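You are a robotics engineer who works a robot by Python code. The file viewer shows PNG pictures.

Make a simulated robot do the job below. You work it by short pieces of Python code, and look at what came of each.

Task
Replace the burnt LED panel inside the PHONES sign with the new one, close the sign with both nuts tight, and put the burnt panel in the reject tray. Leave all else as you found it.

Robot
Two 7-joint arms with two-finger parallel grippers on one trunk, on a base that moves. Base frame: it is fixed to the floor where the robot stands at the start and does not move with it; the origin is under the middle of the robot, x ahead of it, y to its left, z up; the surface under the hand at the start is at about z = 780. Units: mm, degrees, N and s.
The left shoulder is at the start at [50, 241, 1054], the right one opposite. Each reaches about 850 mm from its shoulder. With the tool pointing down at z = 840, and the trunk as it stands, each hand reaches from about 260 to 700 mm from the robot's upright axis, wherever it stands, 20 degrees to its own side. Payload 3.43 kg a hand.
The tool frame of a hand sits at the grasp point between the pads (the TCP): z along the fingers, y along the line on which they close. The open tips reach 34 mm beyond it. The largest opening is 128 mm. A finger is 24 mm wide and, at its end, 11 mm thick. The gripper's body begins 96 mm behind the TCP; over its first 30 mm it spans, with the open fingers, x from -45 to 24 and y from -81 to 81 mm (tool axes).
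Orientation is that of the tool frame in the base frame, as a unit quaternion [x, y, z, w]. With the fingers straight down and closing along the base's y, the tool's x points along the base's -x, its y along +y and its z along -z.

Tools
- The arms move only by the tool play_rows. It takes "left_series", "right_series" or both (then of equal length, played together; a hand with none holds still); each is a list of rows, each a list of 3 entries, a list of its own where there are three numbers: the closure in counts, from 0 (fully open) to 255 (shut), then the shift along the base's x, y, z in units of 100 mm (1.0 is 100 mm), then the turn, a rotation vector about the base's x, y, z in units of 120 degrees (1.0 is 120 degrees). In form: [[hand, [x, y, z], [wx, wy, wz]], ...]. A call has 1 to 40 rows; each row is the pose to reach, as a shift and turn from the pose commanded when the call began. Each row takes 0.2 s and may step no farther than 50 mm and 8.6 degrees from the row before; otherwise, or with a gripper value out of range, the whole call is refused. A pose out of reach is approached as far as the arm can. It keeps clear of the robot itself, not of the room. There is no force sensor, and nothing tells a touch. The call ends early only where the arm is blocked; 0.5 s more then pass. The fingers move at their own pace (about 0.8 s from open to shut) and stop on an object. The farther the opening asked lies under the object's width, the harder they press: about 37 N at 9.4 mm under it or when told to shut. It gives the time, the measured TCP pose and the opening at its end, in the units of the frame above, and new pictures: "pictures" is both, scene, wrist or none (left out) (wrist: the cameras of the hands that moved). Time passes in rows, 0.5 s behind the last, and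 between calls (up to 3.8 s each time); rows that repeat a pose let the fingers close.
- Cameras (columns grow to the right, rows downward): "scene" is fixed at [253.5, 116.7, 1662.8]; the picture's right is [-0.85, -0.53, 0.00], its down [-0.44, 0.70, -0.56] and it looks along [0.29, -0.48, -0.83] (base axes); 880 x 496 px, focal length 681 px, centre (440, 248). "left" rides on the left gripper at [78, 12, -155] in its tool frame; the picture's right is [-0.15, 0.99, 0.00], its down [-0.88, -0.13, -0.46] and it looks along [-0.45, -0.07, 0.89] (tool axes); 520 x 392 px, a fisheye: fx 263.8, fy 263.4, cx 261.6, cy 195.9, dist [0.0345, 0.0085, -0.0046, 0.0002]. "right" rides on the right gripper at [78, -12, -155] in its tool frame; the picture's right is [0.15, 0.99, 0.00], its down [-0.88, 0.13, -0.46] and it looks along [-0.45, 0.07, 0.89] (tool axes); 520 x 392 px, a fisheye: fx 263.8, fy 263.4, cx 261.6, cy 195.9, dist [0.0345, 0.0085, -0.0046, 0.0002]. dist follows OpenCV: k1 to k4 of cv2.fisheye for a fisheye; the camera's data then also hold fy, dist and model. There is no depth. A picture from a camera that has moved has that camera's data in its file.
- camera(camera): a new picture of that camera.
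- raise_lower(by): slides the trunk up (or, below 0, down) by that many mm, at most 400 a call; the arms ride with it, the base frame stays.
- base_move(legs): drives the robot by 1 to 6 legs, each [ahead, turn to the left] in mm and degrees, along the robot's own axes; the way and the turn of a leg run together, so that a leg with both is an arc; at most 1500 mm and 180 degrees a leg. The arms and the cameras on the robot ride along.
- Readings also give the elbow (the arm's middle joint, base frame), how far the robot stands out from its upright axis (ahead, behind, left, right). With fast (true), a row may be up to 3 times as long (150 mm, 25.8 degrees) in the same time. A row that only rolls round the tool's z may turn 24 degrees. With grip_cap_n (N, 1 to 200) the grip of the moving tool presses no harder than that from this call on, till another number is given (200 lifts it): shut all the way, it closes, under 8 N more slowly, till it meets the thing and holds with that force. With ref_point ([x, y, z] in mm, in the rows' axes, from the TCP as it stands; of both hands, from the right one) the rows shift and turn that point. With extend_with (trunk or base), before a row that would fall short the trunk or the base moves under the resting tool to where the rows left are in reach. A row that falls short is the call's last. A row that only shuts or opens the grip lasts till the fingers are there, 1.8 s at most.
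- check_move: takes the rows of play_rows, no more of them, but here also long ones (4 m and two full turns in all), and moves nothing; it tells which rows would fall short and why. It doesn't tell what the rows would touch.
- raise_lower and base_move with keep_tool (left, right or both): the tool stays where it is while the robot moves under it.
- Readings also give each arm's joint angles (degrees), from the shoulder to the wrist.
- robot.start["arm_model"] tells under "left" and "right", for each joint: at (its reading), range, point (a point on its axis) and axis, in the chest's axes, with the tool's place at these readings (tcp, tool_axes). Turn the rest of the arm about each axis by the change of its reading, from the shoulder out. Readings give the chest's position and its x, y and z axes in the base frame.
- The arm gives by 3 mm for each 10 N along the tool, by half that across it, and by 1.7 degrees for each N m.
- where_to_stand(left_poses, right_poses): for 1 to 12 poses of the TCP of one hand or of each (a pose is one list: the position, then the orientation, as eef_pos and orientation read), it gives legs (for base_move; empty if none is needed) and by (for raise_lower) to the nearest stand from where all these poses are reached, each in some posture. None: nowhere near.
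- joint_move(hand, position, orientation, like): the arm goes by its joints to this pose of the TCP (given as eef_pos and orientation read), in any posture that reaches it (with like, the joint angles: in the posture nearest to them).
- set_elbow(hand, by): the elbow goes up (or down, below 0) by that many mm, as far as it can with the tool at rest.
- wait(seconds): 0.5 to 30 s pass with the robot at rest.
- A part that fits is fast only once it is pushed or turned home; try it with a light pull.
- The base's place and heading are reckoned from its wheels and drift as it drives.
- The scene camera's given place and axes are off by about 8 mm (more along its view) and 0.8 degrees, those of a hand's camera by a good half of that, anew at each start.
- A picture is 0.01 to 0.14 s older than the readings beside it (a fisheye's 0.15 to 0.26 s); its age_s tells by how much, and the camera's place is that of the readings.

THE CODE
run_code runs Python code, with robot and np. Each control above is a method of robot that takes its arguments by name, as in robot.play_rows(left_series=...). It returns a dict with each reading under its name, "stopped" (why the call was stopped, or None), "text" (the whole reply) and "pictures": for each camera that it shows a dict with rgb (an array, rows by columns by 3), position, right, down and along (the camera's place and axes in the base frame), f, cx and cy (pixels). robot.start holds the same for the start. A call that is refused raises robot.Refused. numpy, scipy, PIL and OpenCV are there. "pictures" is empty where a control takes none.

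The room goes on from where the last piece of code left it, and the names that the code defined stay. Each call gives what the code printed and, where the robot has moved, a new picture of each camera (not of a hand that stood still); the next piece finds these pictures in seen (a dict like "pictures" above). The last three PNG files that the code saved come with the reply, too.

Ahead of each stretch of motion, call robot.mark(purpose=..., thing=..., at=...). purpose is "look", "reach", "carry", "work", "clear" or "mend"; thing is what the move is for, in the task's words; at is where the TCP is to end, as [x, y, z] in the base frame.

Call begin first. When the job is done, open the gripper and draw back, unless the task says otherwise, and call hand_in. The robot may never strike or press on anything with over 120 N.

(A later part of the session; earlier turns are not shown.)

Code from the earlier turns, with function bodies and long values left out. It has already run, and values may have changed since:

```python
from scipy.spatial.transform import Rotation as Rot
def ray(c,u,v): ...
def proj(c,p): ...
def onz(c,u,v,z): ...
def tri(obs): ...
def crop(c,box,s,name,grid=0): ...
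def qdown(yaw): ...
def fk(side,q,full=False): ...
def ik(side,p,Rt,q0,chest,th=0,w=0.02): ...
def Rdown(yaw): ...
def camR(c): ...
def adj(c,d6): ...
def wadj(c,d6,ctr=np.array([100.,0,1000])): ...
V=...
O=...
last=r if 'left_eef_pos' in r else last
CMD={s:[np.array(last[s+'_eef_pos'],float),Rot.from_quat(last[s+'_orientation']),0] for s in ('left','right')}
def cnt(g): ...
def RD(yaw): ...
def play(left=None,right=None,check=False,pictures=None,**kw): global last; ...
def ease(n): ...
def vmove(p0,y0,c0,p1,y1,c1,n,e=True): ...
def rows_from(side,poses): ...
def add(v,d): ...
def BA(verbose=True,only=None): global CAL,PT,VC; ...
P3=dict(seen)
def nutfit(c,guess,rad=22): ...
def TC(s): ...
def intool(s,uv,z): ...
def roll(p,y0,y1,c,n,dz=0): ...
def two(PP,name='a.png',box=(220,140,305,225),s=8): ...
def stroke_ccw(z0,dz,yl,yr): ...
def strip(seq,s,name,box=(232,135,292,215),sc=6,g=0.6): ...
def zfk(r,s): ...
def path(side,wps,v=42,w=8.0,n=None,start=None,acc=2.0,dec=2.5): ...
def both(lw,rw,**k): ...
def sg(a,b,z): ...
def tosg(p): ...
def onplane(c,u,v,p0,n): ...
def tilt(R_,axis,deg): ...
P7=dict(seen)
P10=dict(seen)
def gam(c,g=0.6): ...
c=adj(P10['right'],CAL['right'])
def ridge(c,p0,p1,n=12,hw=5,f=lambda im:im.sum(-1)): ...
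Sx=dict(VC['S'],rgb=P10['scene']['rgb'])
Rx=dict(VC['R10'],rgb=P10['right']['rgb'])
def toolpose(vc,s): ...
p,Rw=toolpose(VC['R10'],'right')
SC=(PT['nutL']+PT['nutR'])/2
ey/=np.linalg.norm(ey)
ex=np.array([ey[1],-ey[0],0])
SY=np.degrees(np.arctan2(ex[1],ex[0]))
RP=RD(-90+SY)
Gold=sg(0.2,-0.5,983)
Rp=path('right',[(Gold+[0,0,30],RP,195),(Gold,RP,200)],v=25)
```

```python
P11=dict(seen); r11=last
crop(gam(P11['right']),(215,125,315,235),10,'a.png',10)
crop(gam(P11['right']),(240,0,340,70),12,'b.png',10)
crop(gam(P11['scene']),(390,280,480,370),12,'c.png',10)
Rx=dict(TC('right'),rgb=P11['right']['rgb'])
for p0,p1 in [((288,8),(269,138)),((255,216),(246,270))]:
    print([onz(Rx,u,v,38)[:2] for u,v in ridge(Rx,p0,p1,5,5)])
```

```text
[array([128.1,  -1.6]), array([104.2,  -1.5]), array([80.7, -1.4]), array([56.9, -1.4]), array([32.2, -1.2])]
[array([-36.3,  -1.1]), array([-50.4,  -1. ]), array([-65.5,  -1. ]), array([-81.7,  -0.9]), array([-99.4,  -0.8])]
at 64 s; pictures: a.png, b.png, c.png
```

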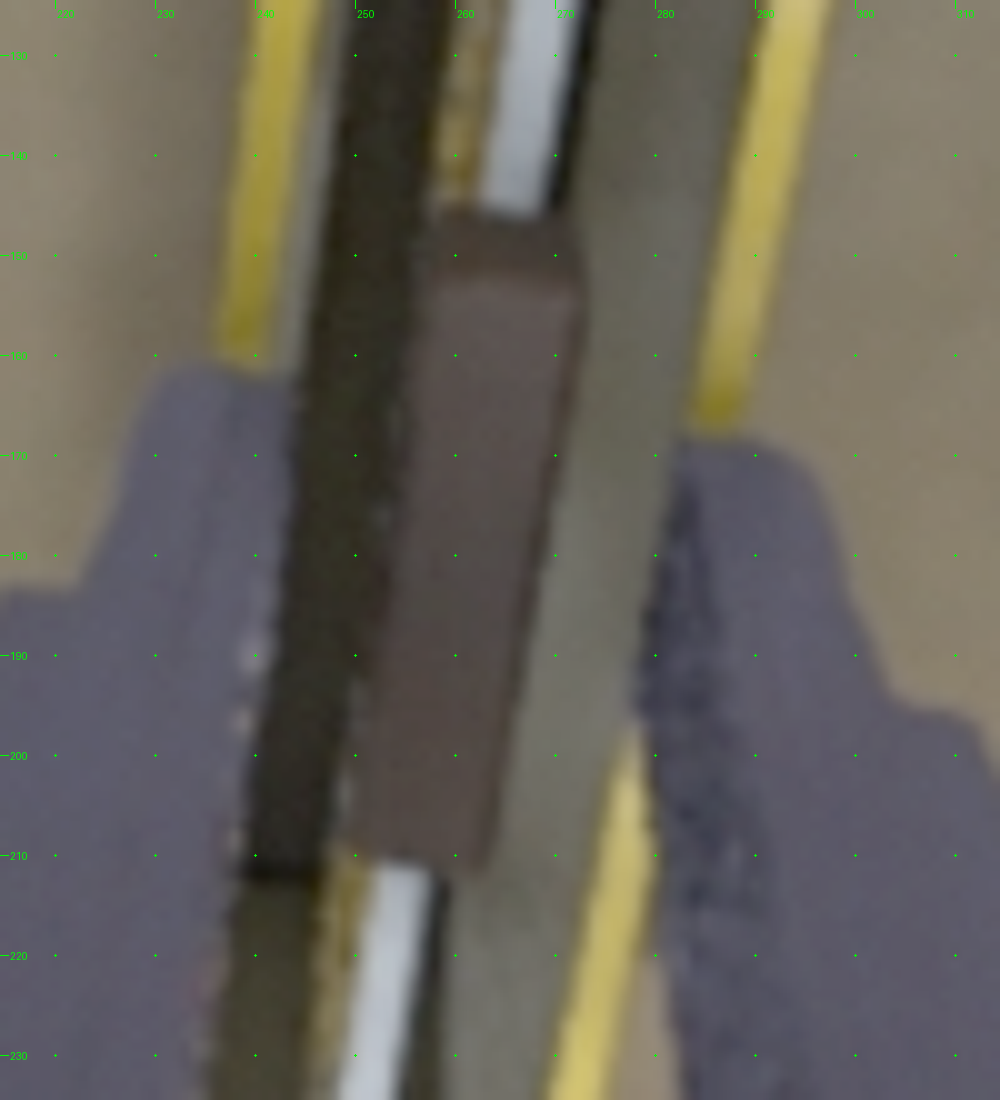

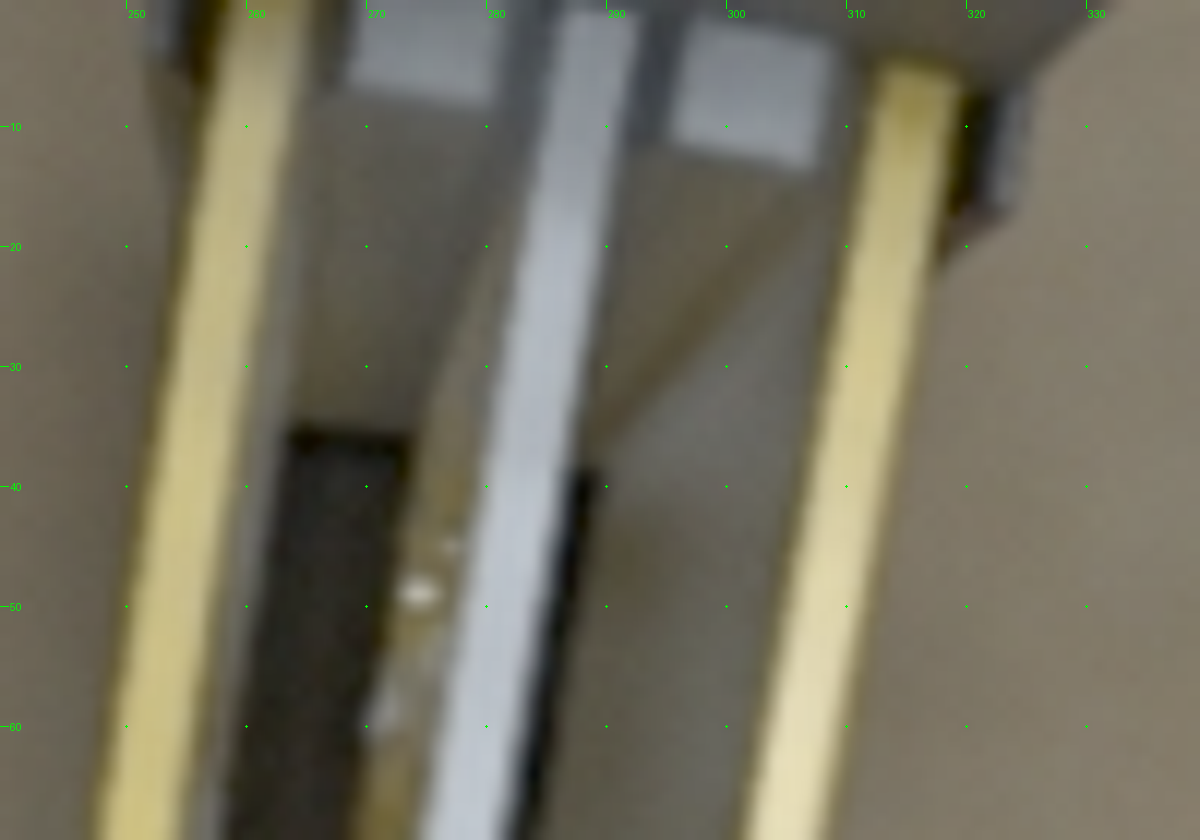

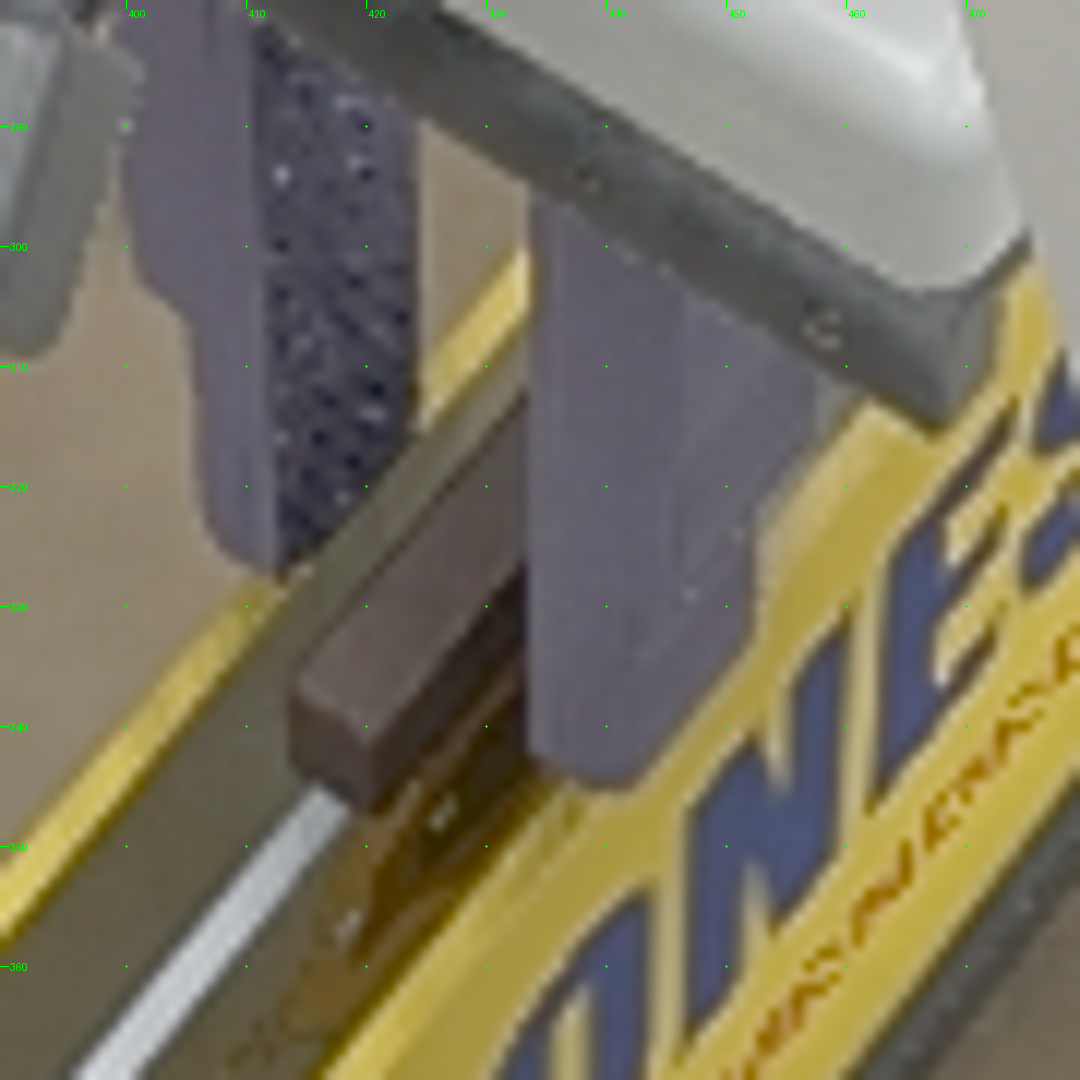

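```python
print([onz(Rx,u,v,19) for u,v in [(265,152.7),(256.3,211.3)]])
Gold=Gold-0.8*ex+[0,0,-0.7]
RP=RD(-90+SY+0.15)
Rp=[(Gold,RP,200),(Gold,RP,255)]
robot.mark(purpose="carry",thing="burnt LED panel out of the sign",at=(Gold+[0,0,182]).tolist())
Rp+=path('right',[(Gold+[0,0,182],RP,255)],v=22,start=[Gold,RP,255],acc=3)
r=play(right=Rp)
P12=dict(scene=robot.camera(camera='scene')['pictures']['scene'],right=robot.camera(camera='right')['pictures']['right']); r12=r
print(r['right_elbow'],zfk(r,'right'))
crop(gam(P12['right']),(235,0,335,130),9,'a.png',10)
crop(gam(P12['scene']),(310,200,490,450),5,'b.png',10)
```

```text
[array([26.1, -1.8, 19. ]), array([-20.7,  -1. ,  19. ])]
right t 67.3 pos [458.7, -200.5, 1166.7] err [ 1.6 -0.1  2.4] rot err [0.16, -0.0, 0.23] gap 11.4 q [119.1, 50.8, -80.8, 119.3, -57.1, 107.0, -11.7]
[367.0, -469.0, 1301.4] [ 459.1 -200.  1164.1]
at 67 s; pictures: scene, right, a.png, b.png
```

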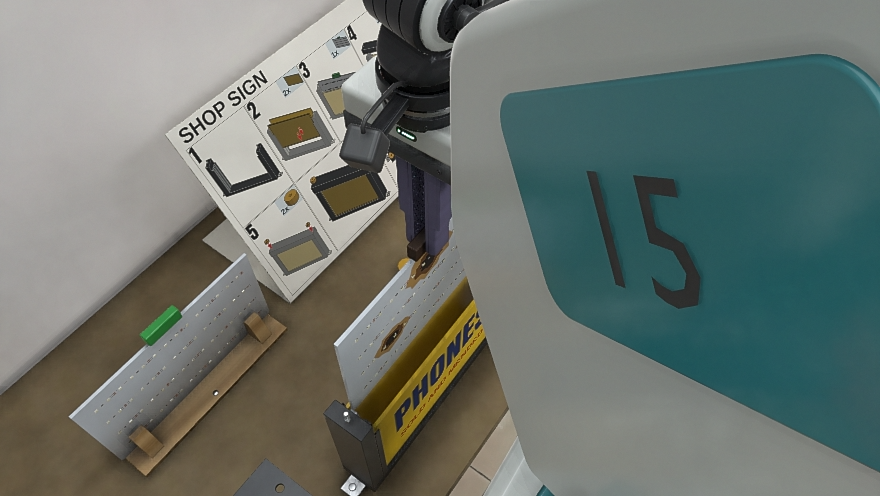

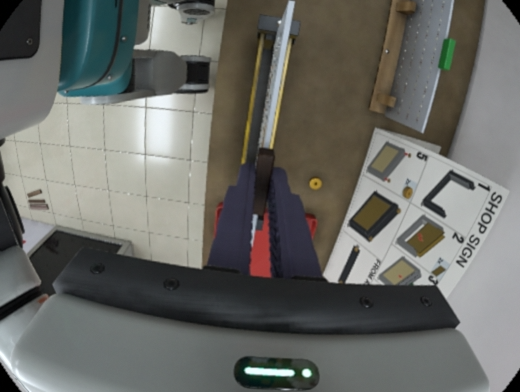

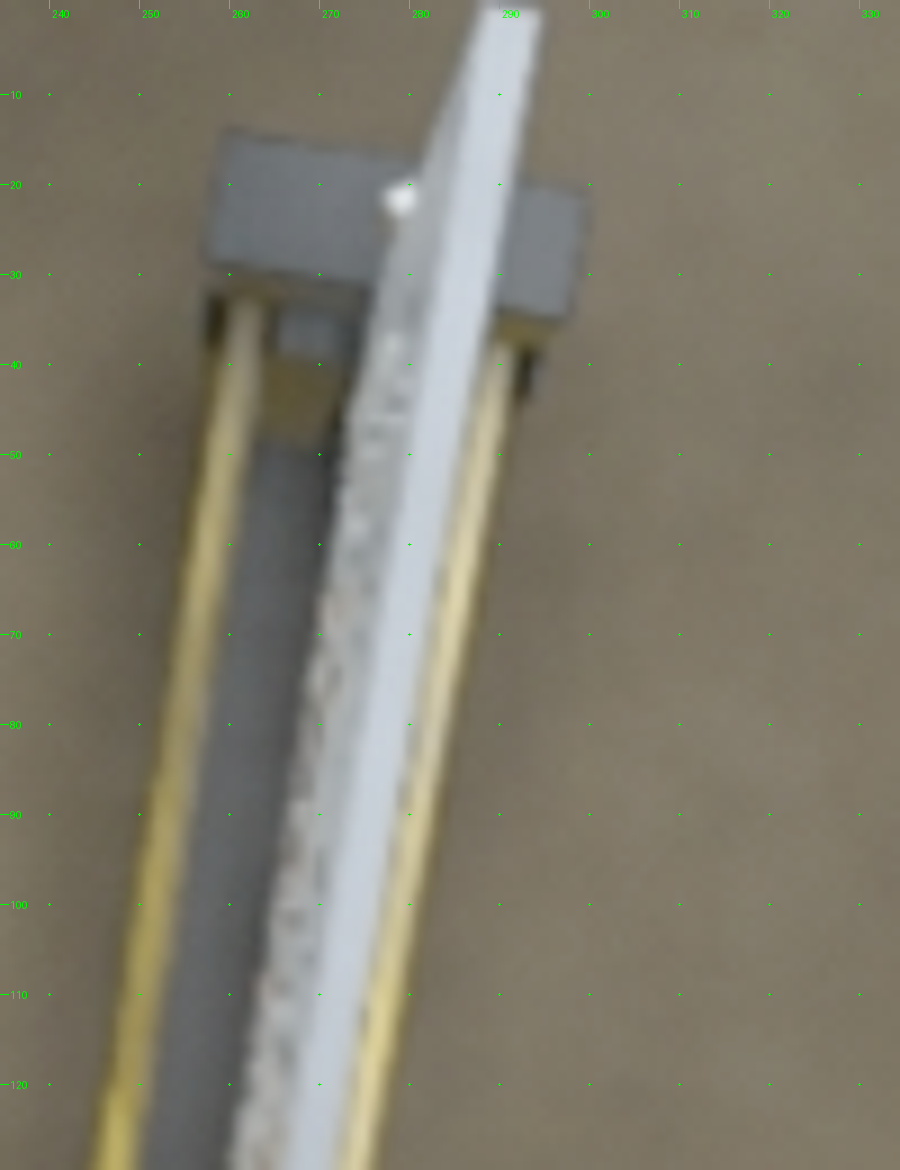

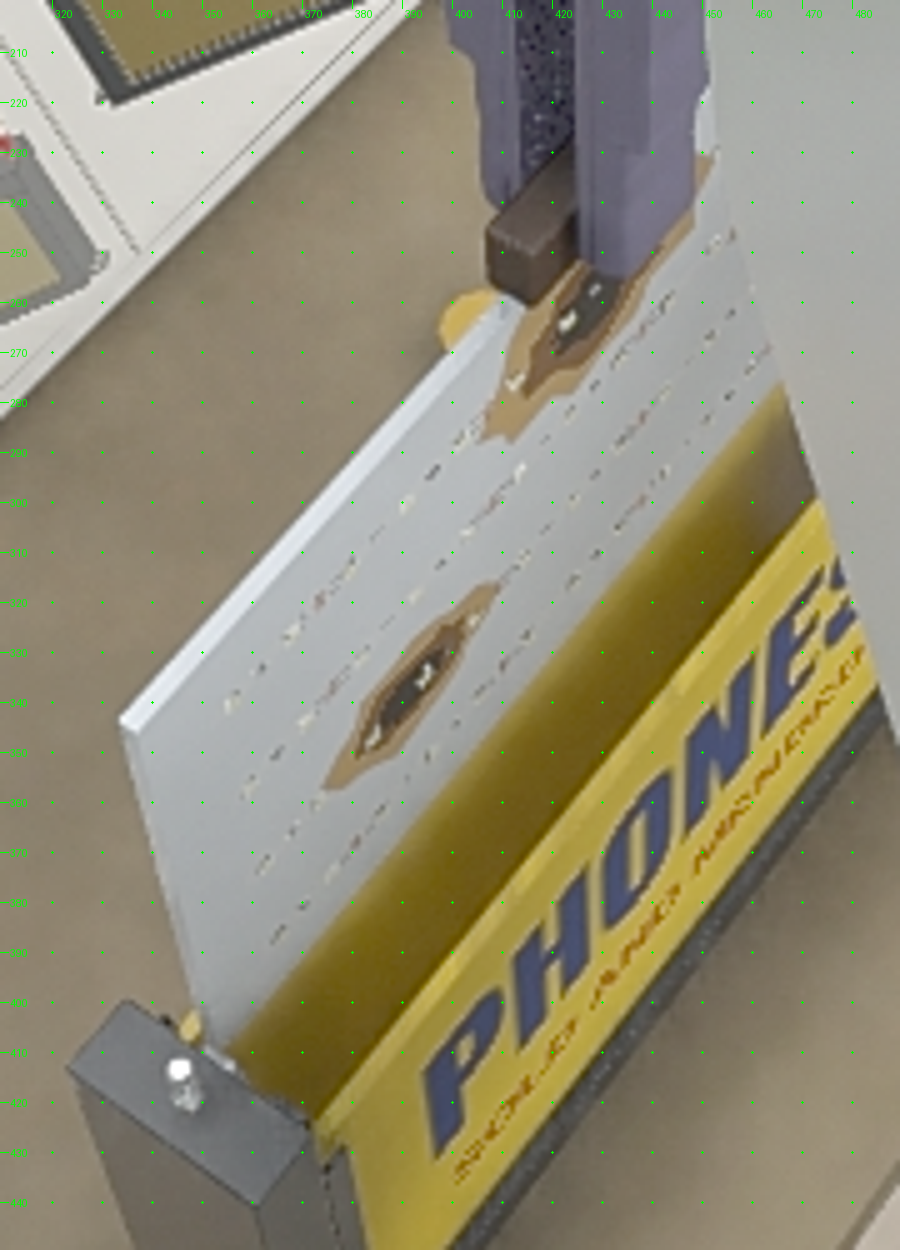

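```python
Sx=dict(VC['S'],rgb=P12['scene']['rgb']); Rx=adj(P12['right'],CAL['right'])
for nm,p in [('top L',sg(0,135,946+183)),('bot L',sg(0,135,796+183)),('bot mid',sg(0,0,796+183)),('post',sg(0,135.5,970)),('rib',sg(0,128,940))]:
    print(nm,proj(Sx,p),proj(Rx,p))
print('top corner',tosg(tri([(Sx,335,344.5),(Rx,291.3,0.8)])[0]), onz(TC('right'),291.3,0.8,37))
Rt=dict(TC('right'),rgb=P12['right']['rgb'])
print([onz(Rt,u,v,37)[:2] for u,v in ridge(Rt,(290.5,6),(289,16),2,6)])
print('post',[tosg(onz(Rx,u,v,970)) for u,v in [(257.3,28.7),(297.5,35.2),(259,13.7),(299.7,21.5)]])
crop(gam(P12['scene']),(330,375,390,435),16,'a.png',10)
crop(P7['right'],(175,105,335,290),6,'b.png',10)
crop(P3['right'],(105,0,335,120),5,'c.png',10)
```

```text
top L [335.3 344.5] [291.6  -1.6]
bot L [352.7 409.2] [277.9  30.4]
bot mid [429.3 316.9] [260.6 133.5]
post [353.3 412.8] [277.6  31.1]
rib [360.4 417.5] [275.3  39.5]
top corner [   0.7  134.2 1126.7] [133.5  -0.5  37. ]
[array([129.6,  -0.5]), array([122.2,  -0.6])]
post [array([-25.4, 134.4, 970. ]), array([ 25.6, 135. , 970. ]), array([-26.4, 154.3, 970. ]), array([ 25.2, 153.4, 970. ])]
at 67 s; pictures: a.png, b.png, c.png
```

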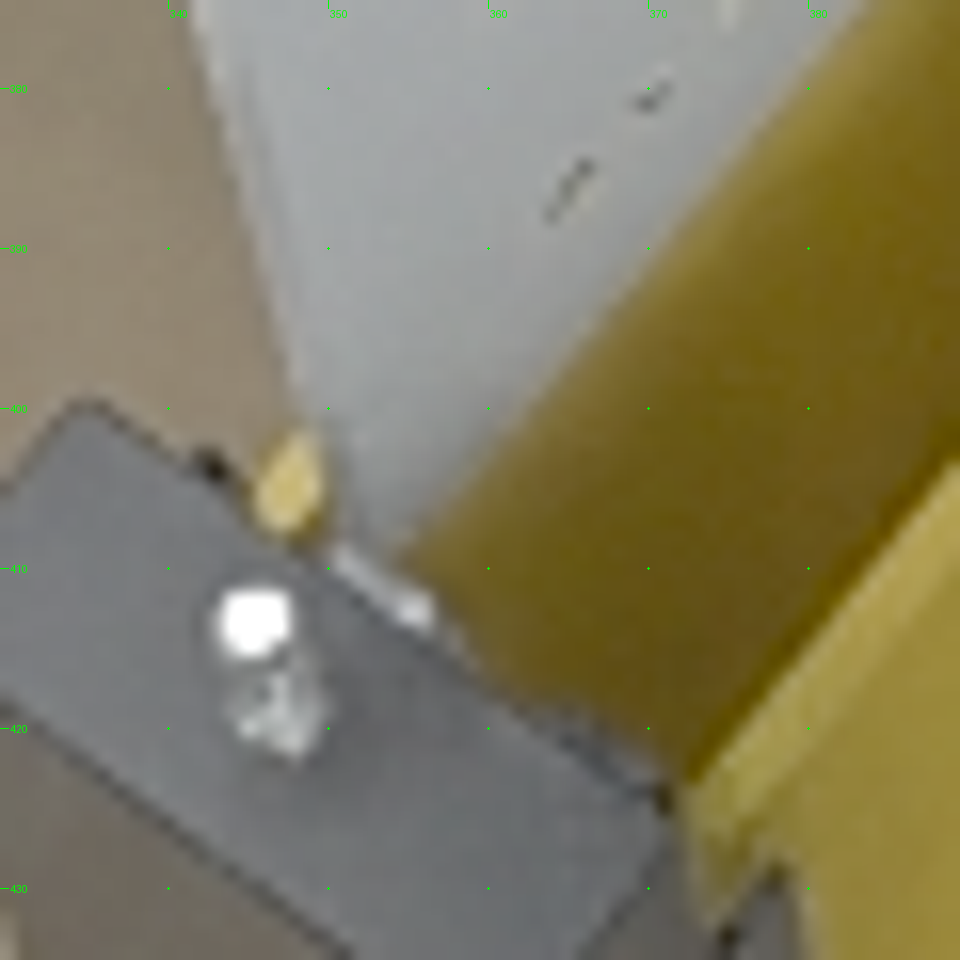

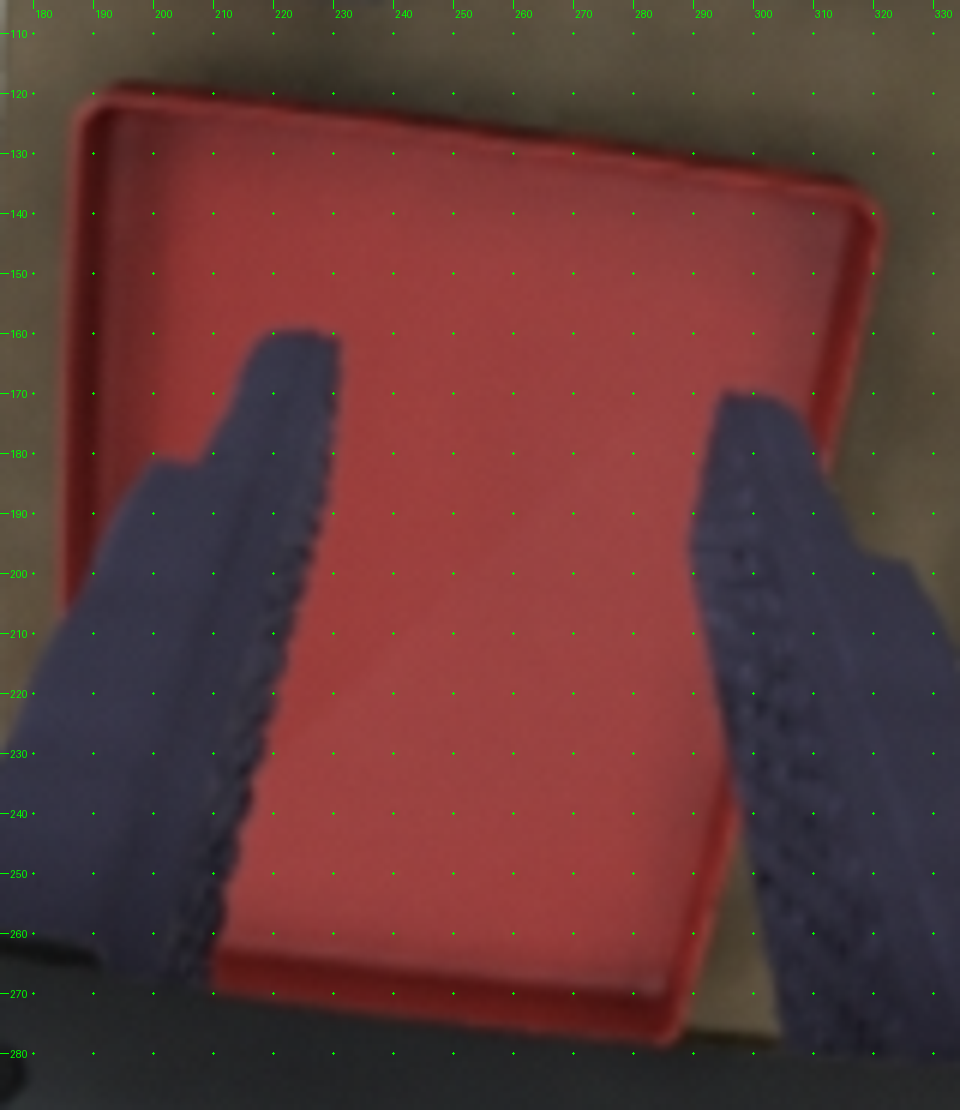

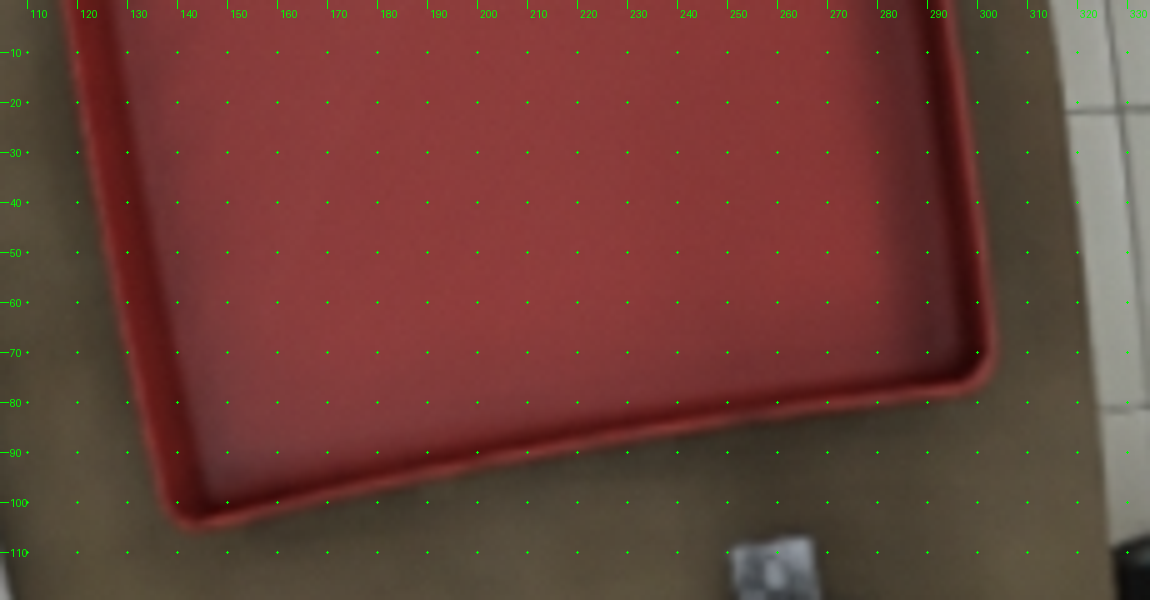

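```python
R7=adj(P7['right'],CAL['right'])
for z in (795,800,805,810):
    print(z,'R7',[tosg(onz(R7,u,v,z))[:2] for u,v in [(186,135),(185,200),(200,120.3),(310,134.5),(321.3,145),(289.7,272),(280,278.3),(212,270)]])
    print('    R3',[tosg(onz(VC['R3'],u,v,z))[:2] for u,v in [(302.5,60),(294.5,5),(290,78.5),(155,103.5),(135,90),(119,5)]])
    print('    R1',[tosg(onz(VC['R1'],u,v,z))[:2] for u,v in [(210,58.3),(90,46.7),(229,75),(214,160),(195,175.5),(90,156),(73.5,140),(75.5,60)]])
print('floor',[tosg(onz(R7,u,v,782))[:2] for u,v in [(192,140),(316,142),(285,270),(215,263)]])
print('table edge',[tosg(onz(VC['R3'],u,v,780))[:2] for u,v in [(315,5),(323,80)]],[tosg(onz(VC['R2'],u,v,780))[:2] for u,v in [(384,261),(355,245)]])
print('nut R',onz(R7,317.5,88,796),tosg(onz(R7,317.5,88,796)))
```

```text
795 R7 [array([ -70.9, -246.7]), array([ -68.9, -378.4]), array([ -47.3, -217.5]), array([ 146.1, -215.7]), array([ 170.4, -231.1]), array([ 173.1, -534.5]), array([ 154.5, -557.6]), array([  -6.3, -555.5])]
    R3 [array([ -68.5, -236.3]), array([ -67.3, -313.2]), array([ -48.6, -212.7]), array([ 145.6, -210.8]), array([ 172. , -237.5]), array([ 171.7, -368.4])]
    R1 [array([ -67.6, -252.9]), array([ -70. , -513.6]), array([ -42.3, -212. ]), array([ 130.4, -213.2]), array([ 172.5, -248.7]), array([ 171.7, -505.7]), array([ 139.3, -552.3]), array([ -41.1, -549.4])]
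800 R7 [array([ -69.6, -245.3]), array([ -67.7, -375.5]), array([ -46.3, -216.4]), array([ 145. , -214.7]), array([ 169.1, -229.9]), array([ 171.6, -529.9]), array([ 153.2, -552.8]), array([  -5.7, -550.7])]
    R3 [array([ -67.7, -236.2]), array([ -66.6, -312. ]), array([ -48.1, -212.9]), array([ 143.4, -210.9]), array([ 169.5, -237.3]), array([ 169.2, -366.4])]
    R1 [array([ -67.5, -252. ]), array([ -69.9, -510. ]), array([ -42.4, -211.5]), array([ 128.5, -212.6]), array([ 170.2, -247.8]), array([ 169.4, -502.2]), array([ 137.4, -548.4]), array([ -41.2, -545.6])]
805 R7 [array([ -68.3, -243.9]), array([ -66.4, -372.7]), array([ -45.2, -215.3]), array([ 143.9, -213.6]), array([ 167.7, -228.7]), array([ 170.2, -525.3]), array([ 152. , -547.9]), array([  -5.1, -545.8])]
    R3 [array([ -66.9, -236. ]), array([ -65.8, -310.8]), array([ -47.6, -213. ]), array([ 141.3, -211.1]), array([ 167.1, -237.1]), array([ 166.7, -364.5])]
    R1 [array([ -67.4, -251. ]), array([ -69.7, -506.5]), array([ -42.6, -210.9]), array([ 126.7, -212. ]), array([ 168. , -246.8]), array([ 167.2, -498.8]), array([ 135.5, -544.5]), array([ -41.4, -541.7])]
810 R7 [array([ -67. , -242.5]), array([ -65.1, -369.8]), array([ -44.2, -214.3]), array([ 142.7, -212.6]), array([ 166.3, -227.5]), array([ 168.8, -520.7]), array([ 150.8, -543.1]), array([  -4.6, -541. ])]
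    R3 [array([ -66.1, -235.8]), array([ -65.1, -309.6]), array([ -47.1, -213.2]), array([ 139.2, -211.3]), array([ 164.6, -236.9]), array([ 164.3, -362.6])]
    R1 [array([ -67.3, -250. ]), array([ -69.6, -503. ]), array([ -42.7, -210.3]), array([ 124.9, -211.4]), array([ 165.7, -245.9]), array([ 164.9, -495.3]), array([ 133.5, -540.5]), array([ -41.5, -537.8])]
floor [array([ -62.3, -258.6]), array([ 163. , -230.4]), array([ 164.2, -541.3]), array([  -1.5, -544. ])]
table edge [array([ -98. , -314.7]), array([ -97.2, -205.6])] [array([ -96.6, -551.9]), array([ -98.4, -453.1])]
nut R [ 591.7 -342.1  796. ] [ 142.6 -133.4  796. ]
at 67 s; pictures: none, as the robot has not moved
```

```python
crop(P7['right'],(0,170,170,320),6,'a.png',10)
crop(P12['right'],(0,190,170,320),6,'b.png',10)
def Rlay(al): return tilt(RP,ey,-(90-al))
B=sg(150,-379,785)
def lay(al,B=B): 
    R_=Rlay(al); return B-187*R_.apply([0,0,1]),R_,255
print(Rlay(28).apply([0,0,1]),lay(28)[0])
c0=CMD['right'][0]
Rw=[(c0+[0,0,28],RP,255),(sg(20,-170,1200),RP,255),(sg(60,-340,1170),Rlay(84),255),lay(62,B+[0,0,90]),lay(50,B+[0,0,8])]
Rp=path('right',Rw); print(len(Rp)); play(right=Rp,check=True)
Rp2=path('right',Rw+[lay(40),lay(28),(lay(28)[0]+[-20,0,-45],Rlay(28),255)],v=80,w=16); play(right=Rp2,check=True)
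q=np.array(last['right_joint angles'])
for p,R_,c in Rp2:
    q,e,el=ik('right',p,R_.as_matrix(),q,np.array(last['chest position']),0.2); print(tosg(p),q,round(e,1),el)
```

```text
[ 0.9 -0.1 -0.5] [ 418.7 -577.2  872.8]
18
every row is in reach
right hand would fall short: row 13 (row 13: joint 2, 7 at its end (1 is at the shoulder); short by 8.0 mm and 0.0 degrees; another posture of the arm reaches the last pose; with extend_with the robot looks for a place from which the rows are in reach)
[  -0.6   -0.5 1182.7] [121.1  50.3 -79.8 117.3 -54.9 109.3 -11.2] 0.0 [ 370.2 -466.5 1308.7]
[   4.3  -44.8 1197.8] [122.8  56.6 -79.7 115.2 -54.9 114.3 -18.2] 0.0 [ 344.7 -488.7 1300. ]
[  12.9 -117.6 1199.7] [138.6  66.7 -98.8 112.4 -56.9 115.  -34.7] 0.0 [ 284.8 -518.  1298.9]
[  23.6 -190.2 1199.5] [ 160.1   71.8 -124.9  106.6  -61.6  115.   -51.5] 0.0 [ 238.6 -530.4 1297.5]
[  41.  -261.1 1192.5] [ 170.    75.4 -138.2   98.7  -70.   115.   -66.3] 1.6 [ 220.  -537.8 1282.8]
[  58.6 -330.  1175.4] [ 170.    80.5 -139.2   89.9  -80.3  115.   -79.7] 0.0 [ 215.5 -544.8 1256. ]
[  61.6 -366.2 1118.5] [ 170.   100.  -130.9   98.2  -97.4  113.   -86.3] 0.0 [ 195.7 -549.2 1154.9]
[  62.2 -378.9 1046.4] [ 165.3  118.8 -124.6  107.2 -109.6  104.9  -94.3] 0.0 [ 166.1 -521.1 1062.3]
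[  47.3 -379.   975.1] [ 160.8  136.9 -121.   113.6 -117.2   95.1 -104.8] 0.0 [ 128.5 -465.8  989.3]
[  15.6 -379.   916.3] [ 137.1  147.  -118.9  115.6 -106.7   63.7 -114.4] 0.0 [  25.6 -425.3 1005.5]
[ -11.6 -378.8  878.8] [ 114.6  147.  -128.8  110.5  -69.9   25.6 -147.3] 0.0 [ -34.5 -423.9 1079.6]
[ -29.6 -379.9  841.4] [ 113.9  147.  -135.4  104.9  -48.3   22.2 -172. ] 1.2 [ -35.8 -422.7 1080.2]
[ -35.1 -380.3  827.8] [ 114.8  147.  -136.7  103.4  -49.2   22.4 -172. ] 5.6 [ -34.1 -422.4 1076.5]
at 67 s; pictures: scene, a.png, b.png
```

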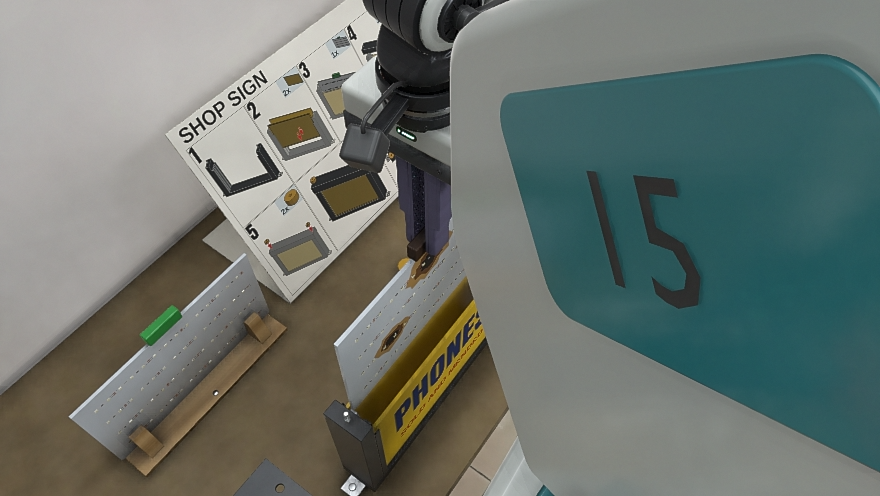

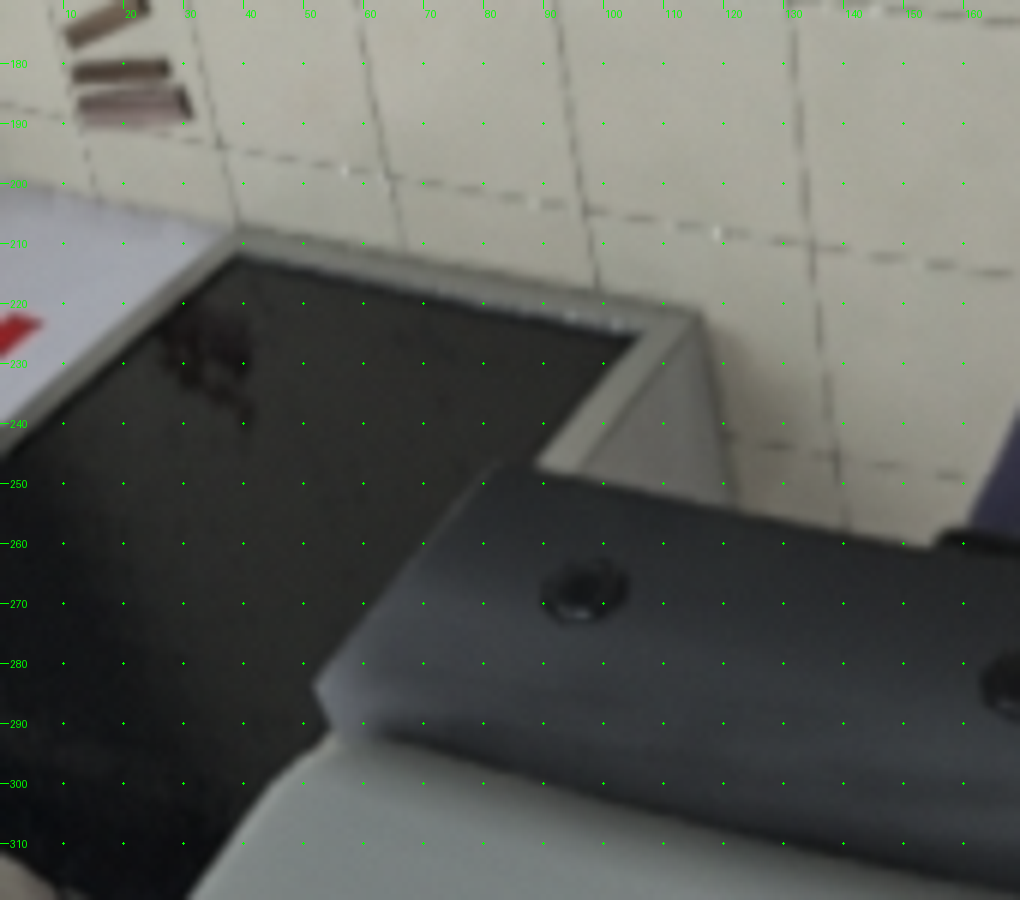

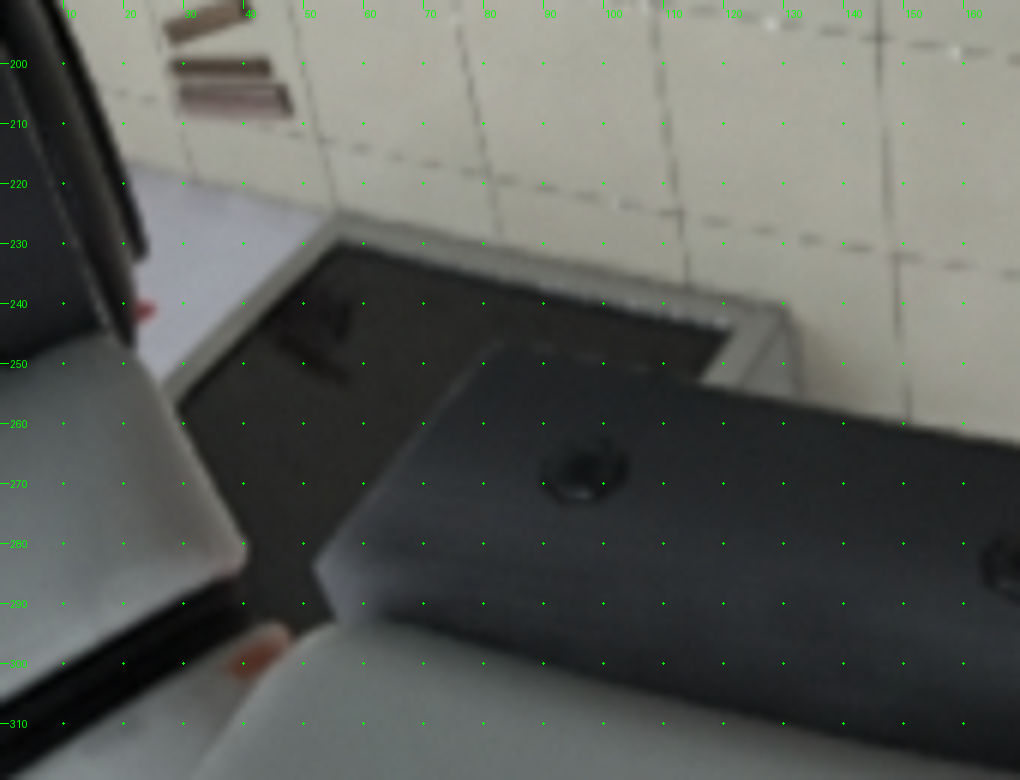

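```python
print(onz(R7,116,222,0))
B=sg(151,-379,784.5)
Rw=[(c0+[0,0,24],RP,255),(sg(20,-170,1192),RP,255),(sg(55,-335,1165),Rlay(83),255),lay(64,B+[-5,0,85]),lay(54,B+[0,0,6]),lay(46,B),lay(37,B),lay(28,B)]
Rp=path('right',Rw,v=40,w=6.5,dec=3)
for p,R_,c in Rp: print(tosg(p),tosg(p+R_.apply([0,0,187])))
r=play(right=Rp,check=True)
if 'every row' in r['text']:
    robot.mark(purpose="carry",thing="burnt LED panel to the reject tray",at=Rp[-1][0].tolist())
    r=play(right=Rp); print(r['right_elbow'])
```

```text
[ -330.  -1206.5     0. ]
[  -0.6   -0.5 1174.2] [ -0.6  -0.5 987.2]
[   1.1  -15.6 1190.1] [   1.1  -15.6 1003.1]
[   5.5  -54.7 1191.2] [   5.5  -54.7 1004.2]
[  10.1  -93.8 1191.7] [  10.1  -93.8 1004.7]
[  15.  -133.  1191.9] [  15.  -133.  1004.9]
[  20.3 -172.  1192. ] [  20.6 -172.  1005. ]
[  27.2 -210.8 1190.4] [  32.3 -210.8 1003.4]
[  35.3 -249.1 1186.5] [  45.  -249.1  999.7]
[  44.  -287.  1180.2] [  58.5 -287.   993.8]
[  52.6 -324.1 1170.1] [  72.9 -324.1  984.2]
[  58.1 -350.  1147.8] [  95.1 -350.   964.5]
[  61.3 -365.6 1111.8] [ 114.7 -365.6  932.6]
[  63.3 -375.5 1073.8] [ 131.1 -375.5  899.5]
[  64.  -379.3 1034.6] [ 146.9 -379.3  867. ]
[  58.8 -379.2  995.6] [ 152.4 -379.2  833.7]
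[  47.9 -379.1  957.8] [ 152.  -379.1  802.4]
[  32.6 -379.   930.4] [ 151.8 -379.   786.3]
[  16.5 -379.   914. ] [ 151.  -379.   784.1]
[   2.8 -379.   898.6] [ 151.  -379.   784.5]
[  -7.1 -379.   884.4] [ 151.  -379.   784.5]
[ -12.4 -379.   875.4] [ 151.  -379.   784.5]
[ -14.1 -379.   872.3] [ 151.  -379.   784.5]
every row is in reach
right t 72.2 pos [421.5, -577.9, 873.2] err [ 1.8 -0.6  0.9] rot err [0.01, -0.03, -0.02] gap 11.4 q [115.3, 146.8, -130.8, 109.0, -63.1, 24.1, -155.0]
[-34.9, -422.1, 1077.7]
at 72 s; pictures: scene, right
```

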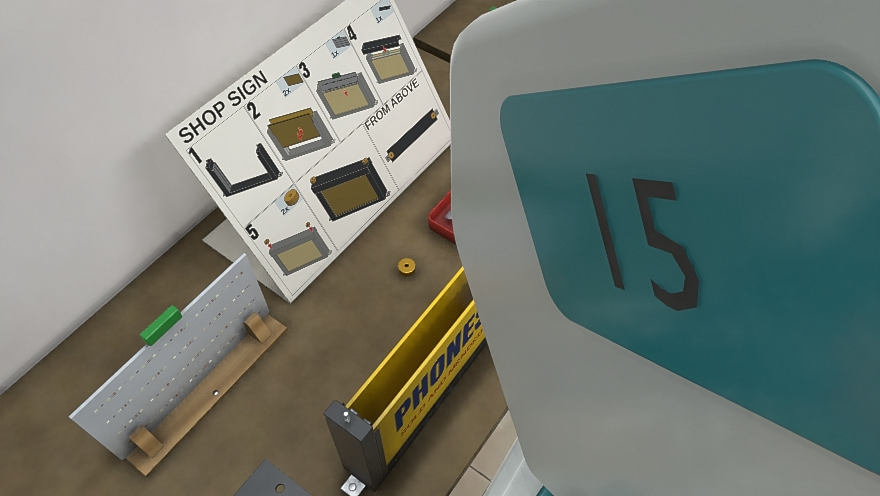

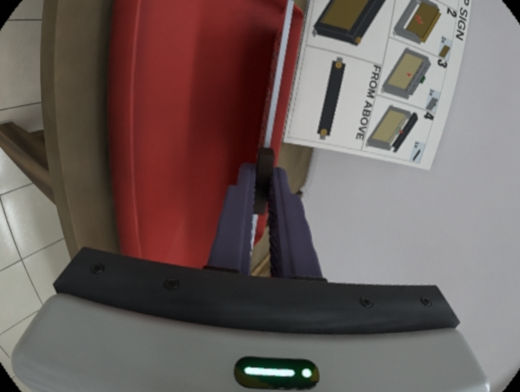

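```python
robot.mark(purpose="clear",thing="burnt LED panel in the reject tray",at=(CMD['right'][0]-35*Rlay(28).apply([0,0,1])).tolist())
p0=CMD['right'][0].copy(); R28=Rlay(28); d28=R28.apply([0,0,1])
Rp=[(p0+[0,0,-5*(i+1)/7],R28,c) for i,c in enumerate([215,185,155,120,85,50,24])]
p1=Rp[-1][0]
Rp+=[(p1,R28,24),(p1-8*d28,R28,24),(p1-22*d28,R28,24),(p1-32*d28,R28,24)]
r=play(right=Rp,check=True)
r=play(right=Rp)
```

```text
every row is in reach
right t 76.0 pos [393.8, -575.7, 883.9] err [ 2.3 -0.2  1.6] rot err [0.19, 0.01, -0.0] gap 116.2 q [105.8, 146.8, -129.0, 110.8, -45.1, 21.8, -169.5]
at 76 s; pictures: scene, right
```

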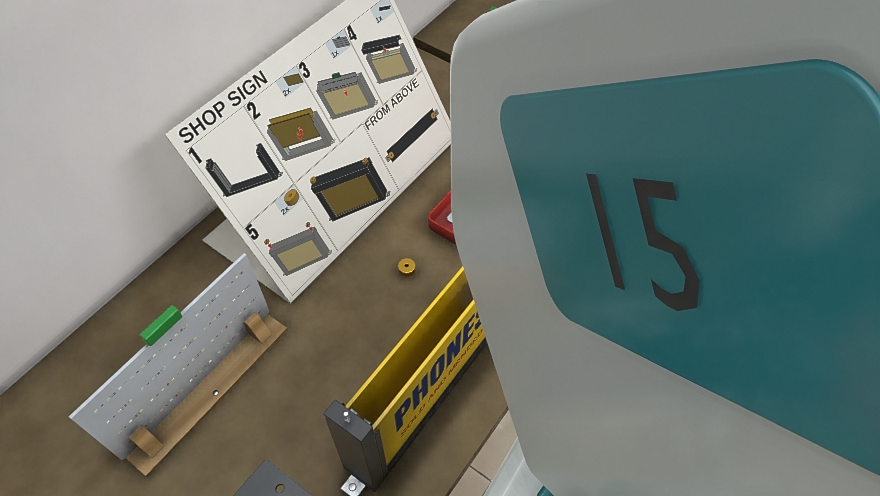

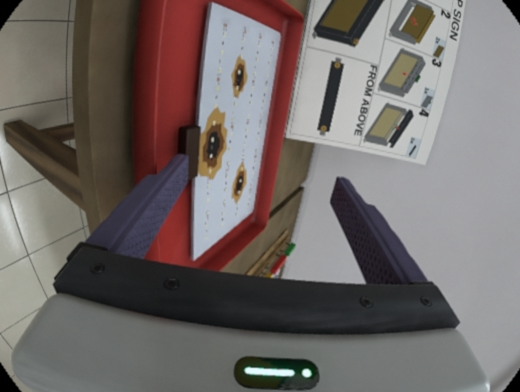

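```python
P13=dict(seen); Rx=adj(P13['right'],CAL['right'])
for z in (788,792,800,812):
    print(z,[tosg(onz(Rx,u,v,z))[:2] for u,v in [(213,2),(192,259),(280,31),(255,211),(198,127),(197,178)]])
crop(gam(P13['right']),(150,100,250,200),8,'a.png',10)
NC=(PT['pTL']+PT['pTR'])/2; ney=PT['pTL']-PT['pTR']; ney[2]=0; ney/=np.linalg.norm(ney); NY=np.degrees(np.arctan2(-ney[0],ney[1])); print(NC,NY,(PT['gTL']+PT['gTR'])/2)
RN=RD(-90+NY)
Gnew=np.array([NC[0]+0.5,NC[1],953+19.5])
cr=CMD['right'][0]
Rw=[(cr+[10,0,70],Rlay(38),60),(sg(30,-330,1060),Rlay(65),130),(sg(130,-120,1075),RP,170),(Gnew+[-25,-25,75],RN,185),(Gnew+[0,0,42],RN,185)]
Rp=path('right',Rw); print(len(Rp)); play(right=Rp,check=True)
play(right=Rp+[(Gnew,RN,185),(Gnew+[0,0,60],RN,185),(Gnew+[-30,-20,130],RN,185),(Gnew+[-120,-80,200],RN,185),(sg(0,0,1190),RP,185)],check=True)
q=np.array(last['right_joint angles'])
for p,R_,c in Rp:
    q,e,el=ik('right',p,R_.as_matrix(),q,np.array(last['chest position']),0.2); print(tosg(p),q,round(e,1),el)
```

```text
788 [array([   4.6, -243.7]), array([   3.6, -516.8]), array([ 145.3, -242. ]), array([ 162.3, -518.8]), array([   4.3, -358.2]), array([   8. , -411.6])]
792 [array([  -0.2, -245.1]), array([  -1.2, -511.3]), array([ 136.9, -243.5]), array([ 153.5, -513.2]), array([  -0.5, -356.7]), array([   3.2, -408.8])]
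800 [array([  -9.8, -248. ]), array([ -10.7, -500.3]), array([ 120.1, -246.5]), array([ 135.8, -502.1]), array([ -10.1, -353.8]), array([  -6.6, -403.2])]
812 [array([ -24.2, -252.4]), array([ -25.1, -483.8]), array([  95., -251.]), array([ 109.3, -485.5]), array([ -24.5, -349.4]), array([ -21.3, -394.7])]
[729.3 -37.2 936. ] -3.575304868401743 [731.  -37.5 952.8]
22
right hand would fall short: row 17, 18, 19, 20, 21, 22 (row 17: joint 1, 2 at its end (1 is at the shoulder); short by 32.0 mm and 0.0 degrees; another posture of the arm reaches the last pose; with extend_with the robot looks for a place from which the rows are in reach)
right hand would fall short: row 17, 18, 19, 20, 21, 22, 23, 24, 25, 26, 27 (row 17: joint 1, 2 at its end (1 is at the shoulder); short by 32.0 mm and 0.0 degrees; another posture of the arm reaches the last pose; with extend_with the robot looks for a place from which the rows are in reach)
[ -41.8 -379.   892.4] [ 102.7  146.5 -127.   112.5  -46.5   21.  -166.2] 0.0 [ -52.4 -426.9 1129.9]
[ -38.3 -378.7  922.5] [  92.8  143.  -119.2  117.1  -52.3   19.1 -152. ] 0.0 [ -47.7 -443.  1175.4]
[ -30.  -377.9  961.3] [  80.1  139.6 -105.6  121.1  -62.5   21.3 -130.4] 0.0 [ -32.7 -457.9 1229.8]
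[ -16.1 -370.2  998.2] [  71.2  137.   -90.4  123.2  -70.9   29.9 -110.8] 0.0 [ -12.9 -468.5 1265.4]
[   1.9 -356.4 1031.5] [ 65.3 132.9 -75.7 123.  -73.6  42.  -97.8] 0.0 [  12.  -482.5 1283.7]
[  22.4 -337.8 1055.9] [ 59.3 125.9 -61.3 120.5 -74.5  55.7 -87.8] 0.0 [  49.5 -503.4 1290.7]
[  44.4 -311.1 1063.9] [ 53.5 116.6 -49.1 118.  -77.1  68.1 -78.6] 0.0 [  95.8 -525.9 1281.8]
[  63.9 -276.  1068.2] [ 50.4 105.  -38.4 116.7 -81.6  81.3 -69.2] 0.0 [ 146.3 -544.5 1252.4]
[  80.7 -239.4 1071.1] [ 55.   89.5 -34.4 114.9 -87.7  97.7 -61. ] 0.0 [ 210.1 -551.5 1202.1]
[  96.2 -202.2 1073.1] [ 62.2  76.2 -36.8 112.2 -91.7 109.5 -54.6] 0.0 [ 272.3 -539.6 1170.9]
[ 111.4 -164.8 1074.4] [ 70.6  66.7 -44.3 108.3 -92.4 115.  -49.1] 0.0 [ 321.4 -520.5 1165.2]
[ 126.8 -127.5 1075. ] [ 81.   59.9 -56.9 102.8 -89.6 115.  -44.8] 0.0 [ 358.3 -501.  1180.9]
[ 142.1  -90.2 1074.7] [ 83.5  53.1 -60.1  99.3 -90.  115.  -41.1] 0.0 [ 388.7 -478.5 1183.9]
[ 155.9  -52.2 1073.6] [ 84.5  46.5 -61.5  96.2 -91.3 114.7 -37.8] 0.0 [ 414.9 -453.5 1184.6]
[ 168.9  -14.  1071.7] [ 85.5  39.9 -63.1  92.3 -92.8 114.1 -35.3] 0.0 [ 437.9 -425.9 1186.1]
[ 181.7   24.2 1068.8] [ 86.4  33.3 -64.7  87.5 -94.4 113.2 -33.6] 0.0 [ 457.7 -395.6 1188.3]
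[ 195.    62.1 1064.9] [ 87.2  26.5 -66.2  81.5 -96.1 111.9 -33. ] 0.0 [ 474.  -362.8 1191.1]
[ 209.6   99.3 1059.6] [ 88.1  19.6 -67.8  74.  -98.  110.2 -33.6] 0.0 [ 486.6 -327.2 1194.7]
[ 226.9  135.1 1052.4] [  89.1   12.2  -69.3   64.2 -100.   108.   -35.9] 0.0 [ 495.2 -287.9 1199.1]
[ 246.3  164.1 1038.7] [  89.7    4.9  -70.8   52.6 -102.2  104.9  -40.2] 0.0 [ 498.6 -248.4 1201.5]
[ 257.4  175.9 1020.6] [  89.     1.3  -71.8   46.  -103.5  102.2  -43.1] 0.0 [ 498.4 -228.5 1197.6]
[ 261.2  179.6 1014.5] [  88.8   -0.1  -72.1   43.5 -104.   101.3  -44.2] 0.0 [ 498.  -221.1 1196.5]
at 76 s; pictures: scene, a.png
```

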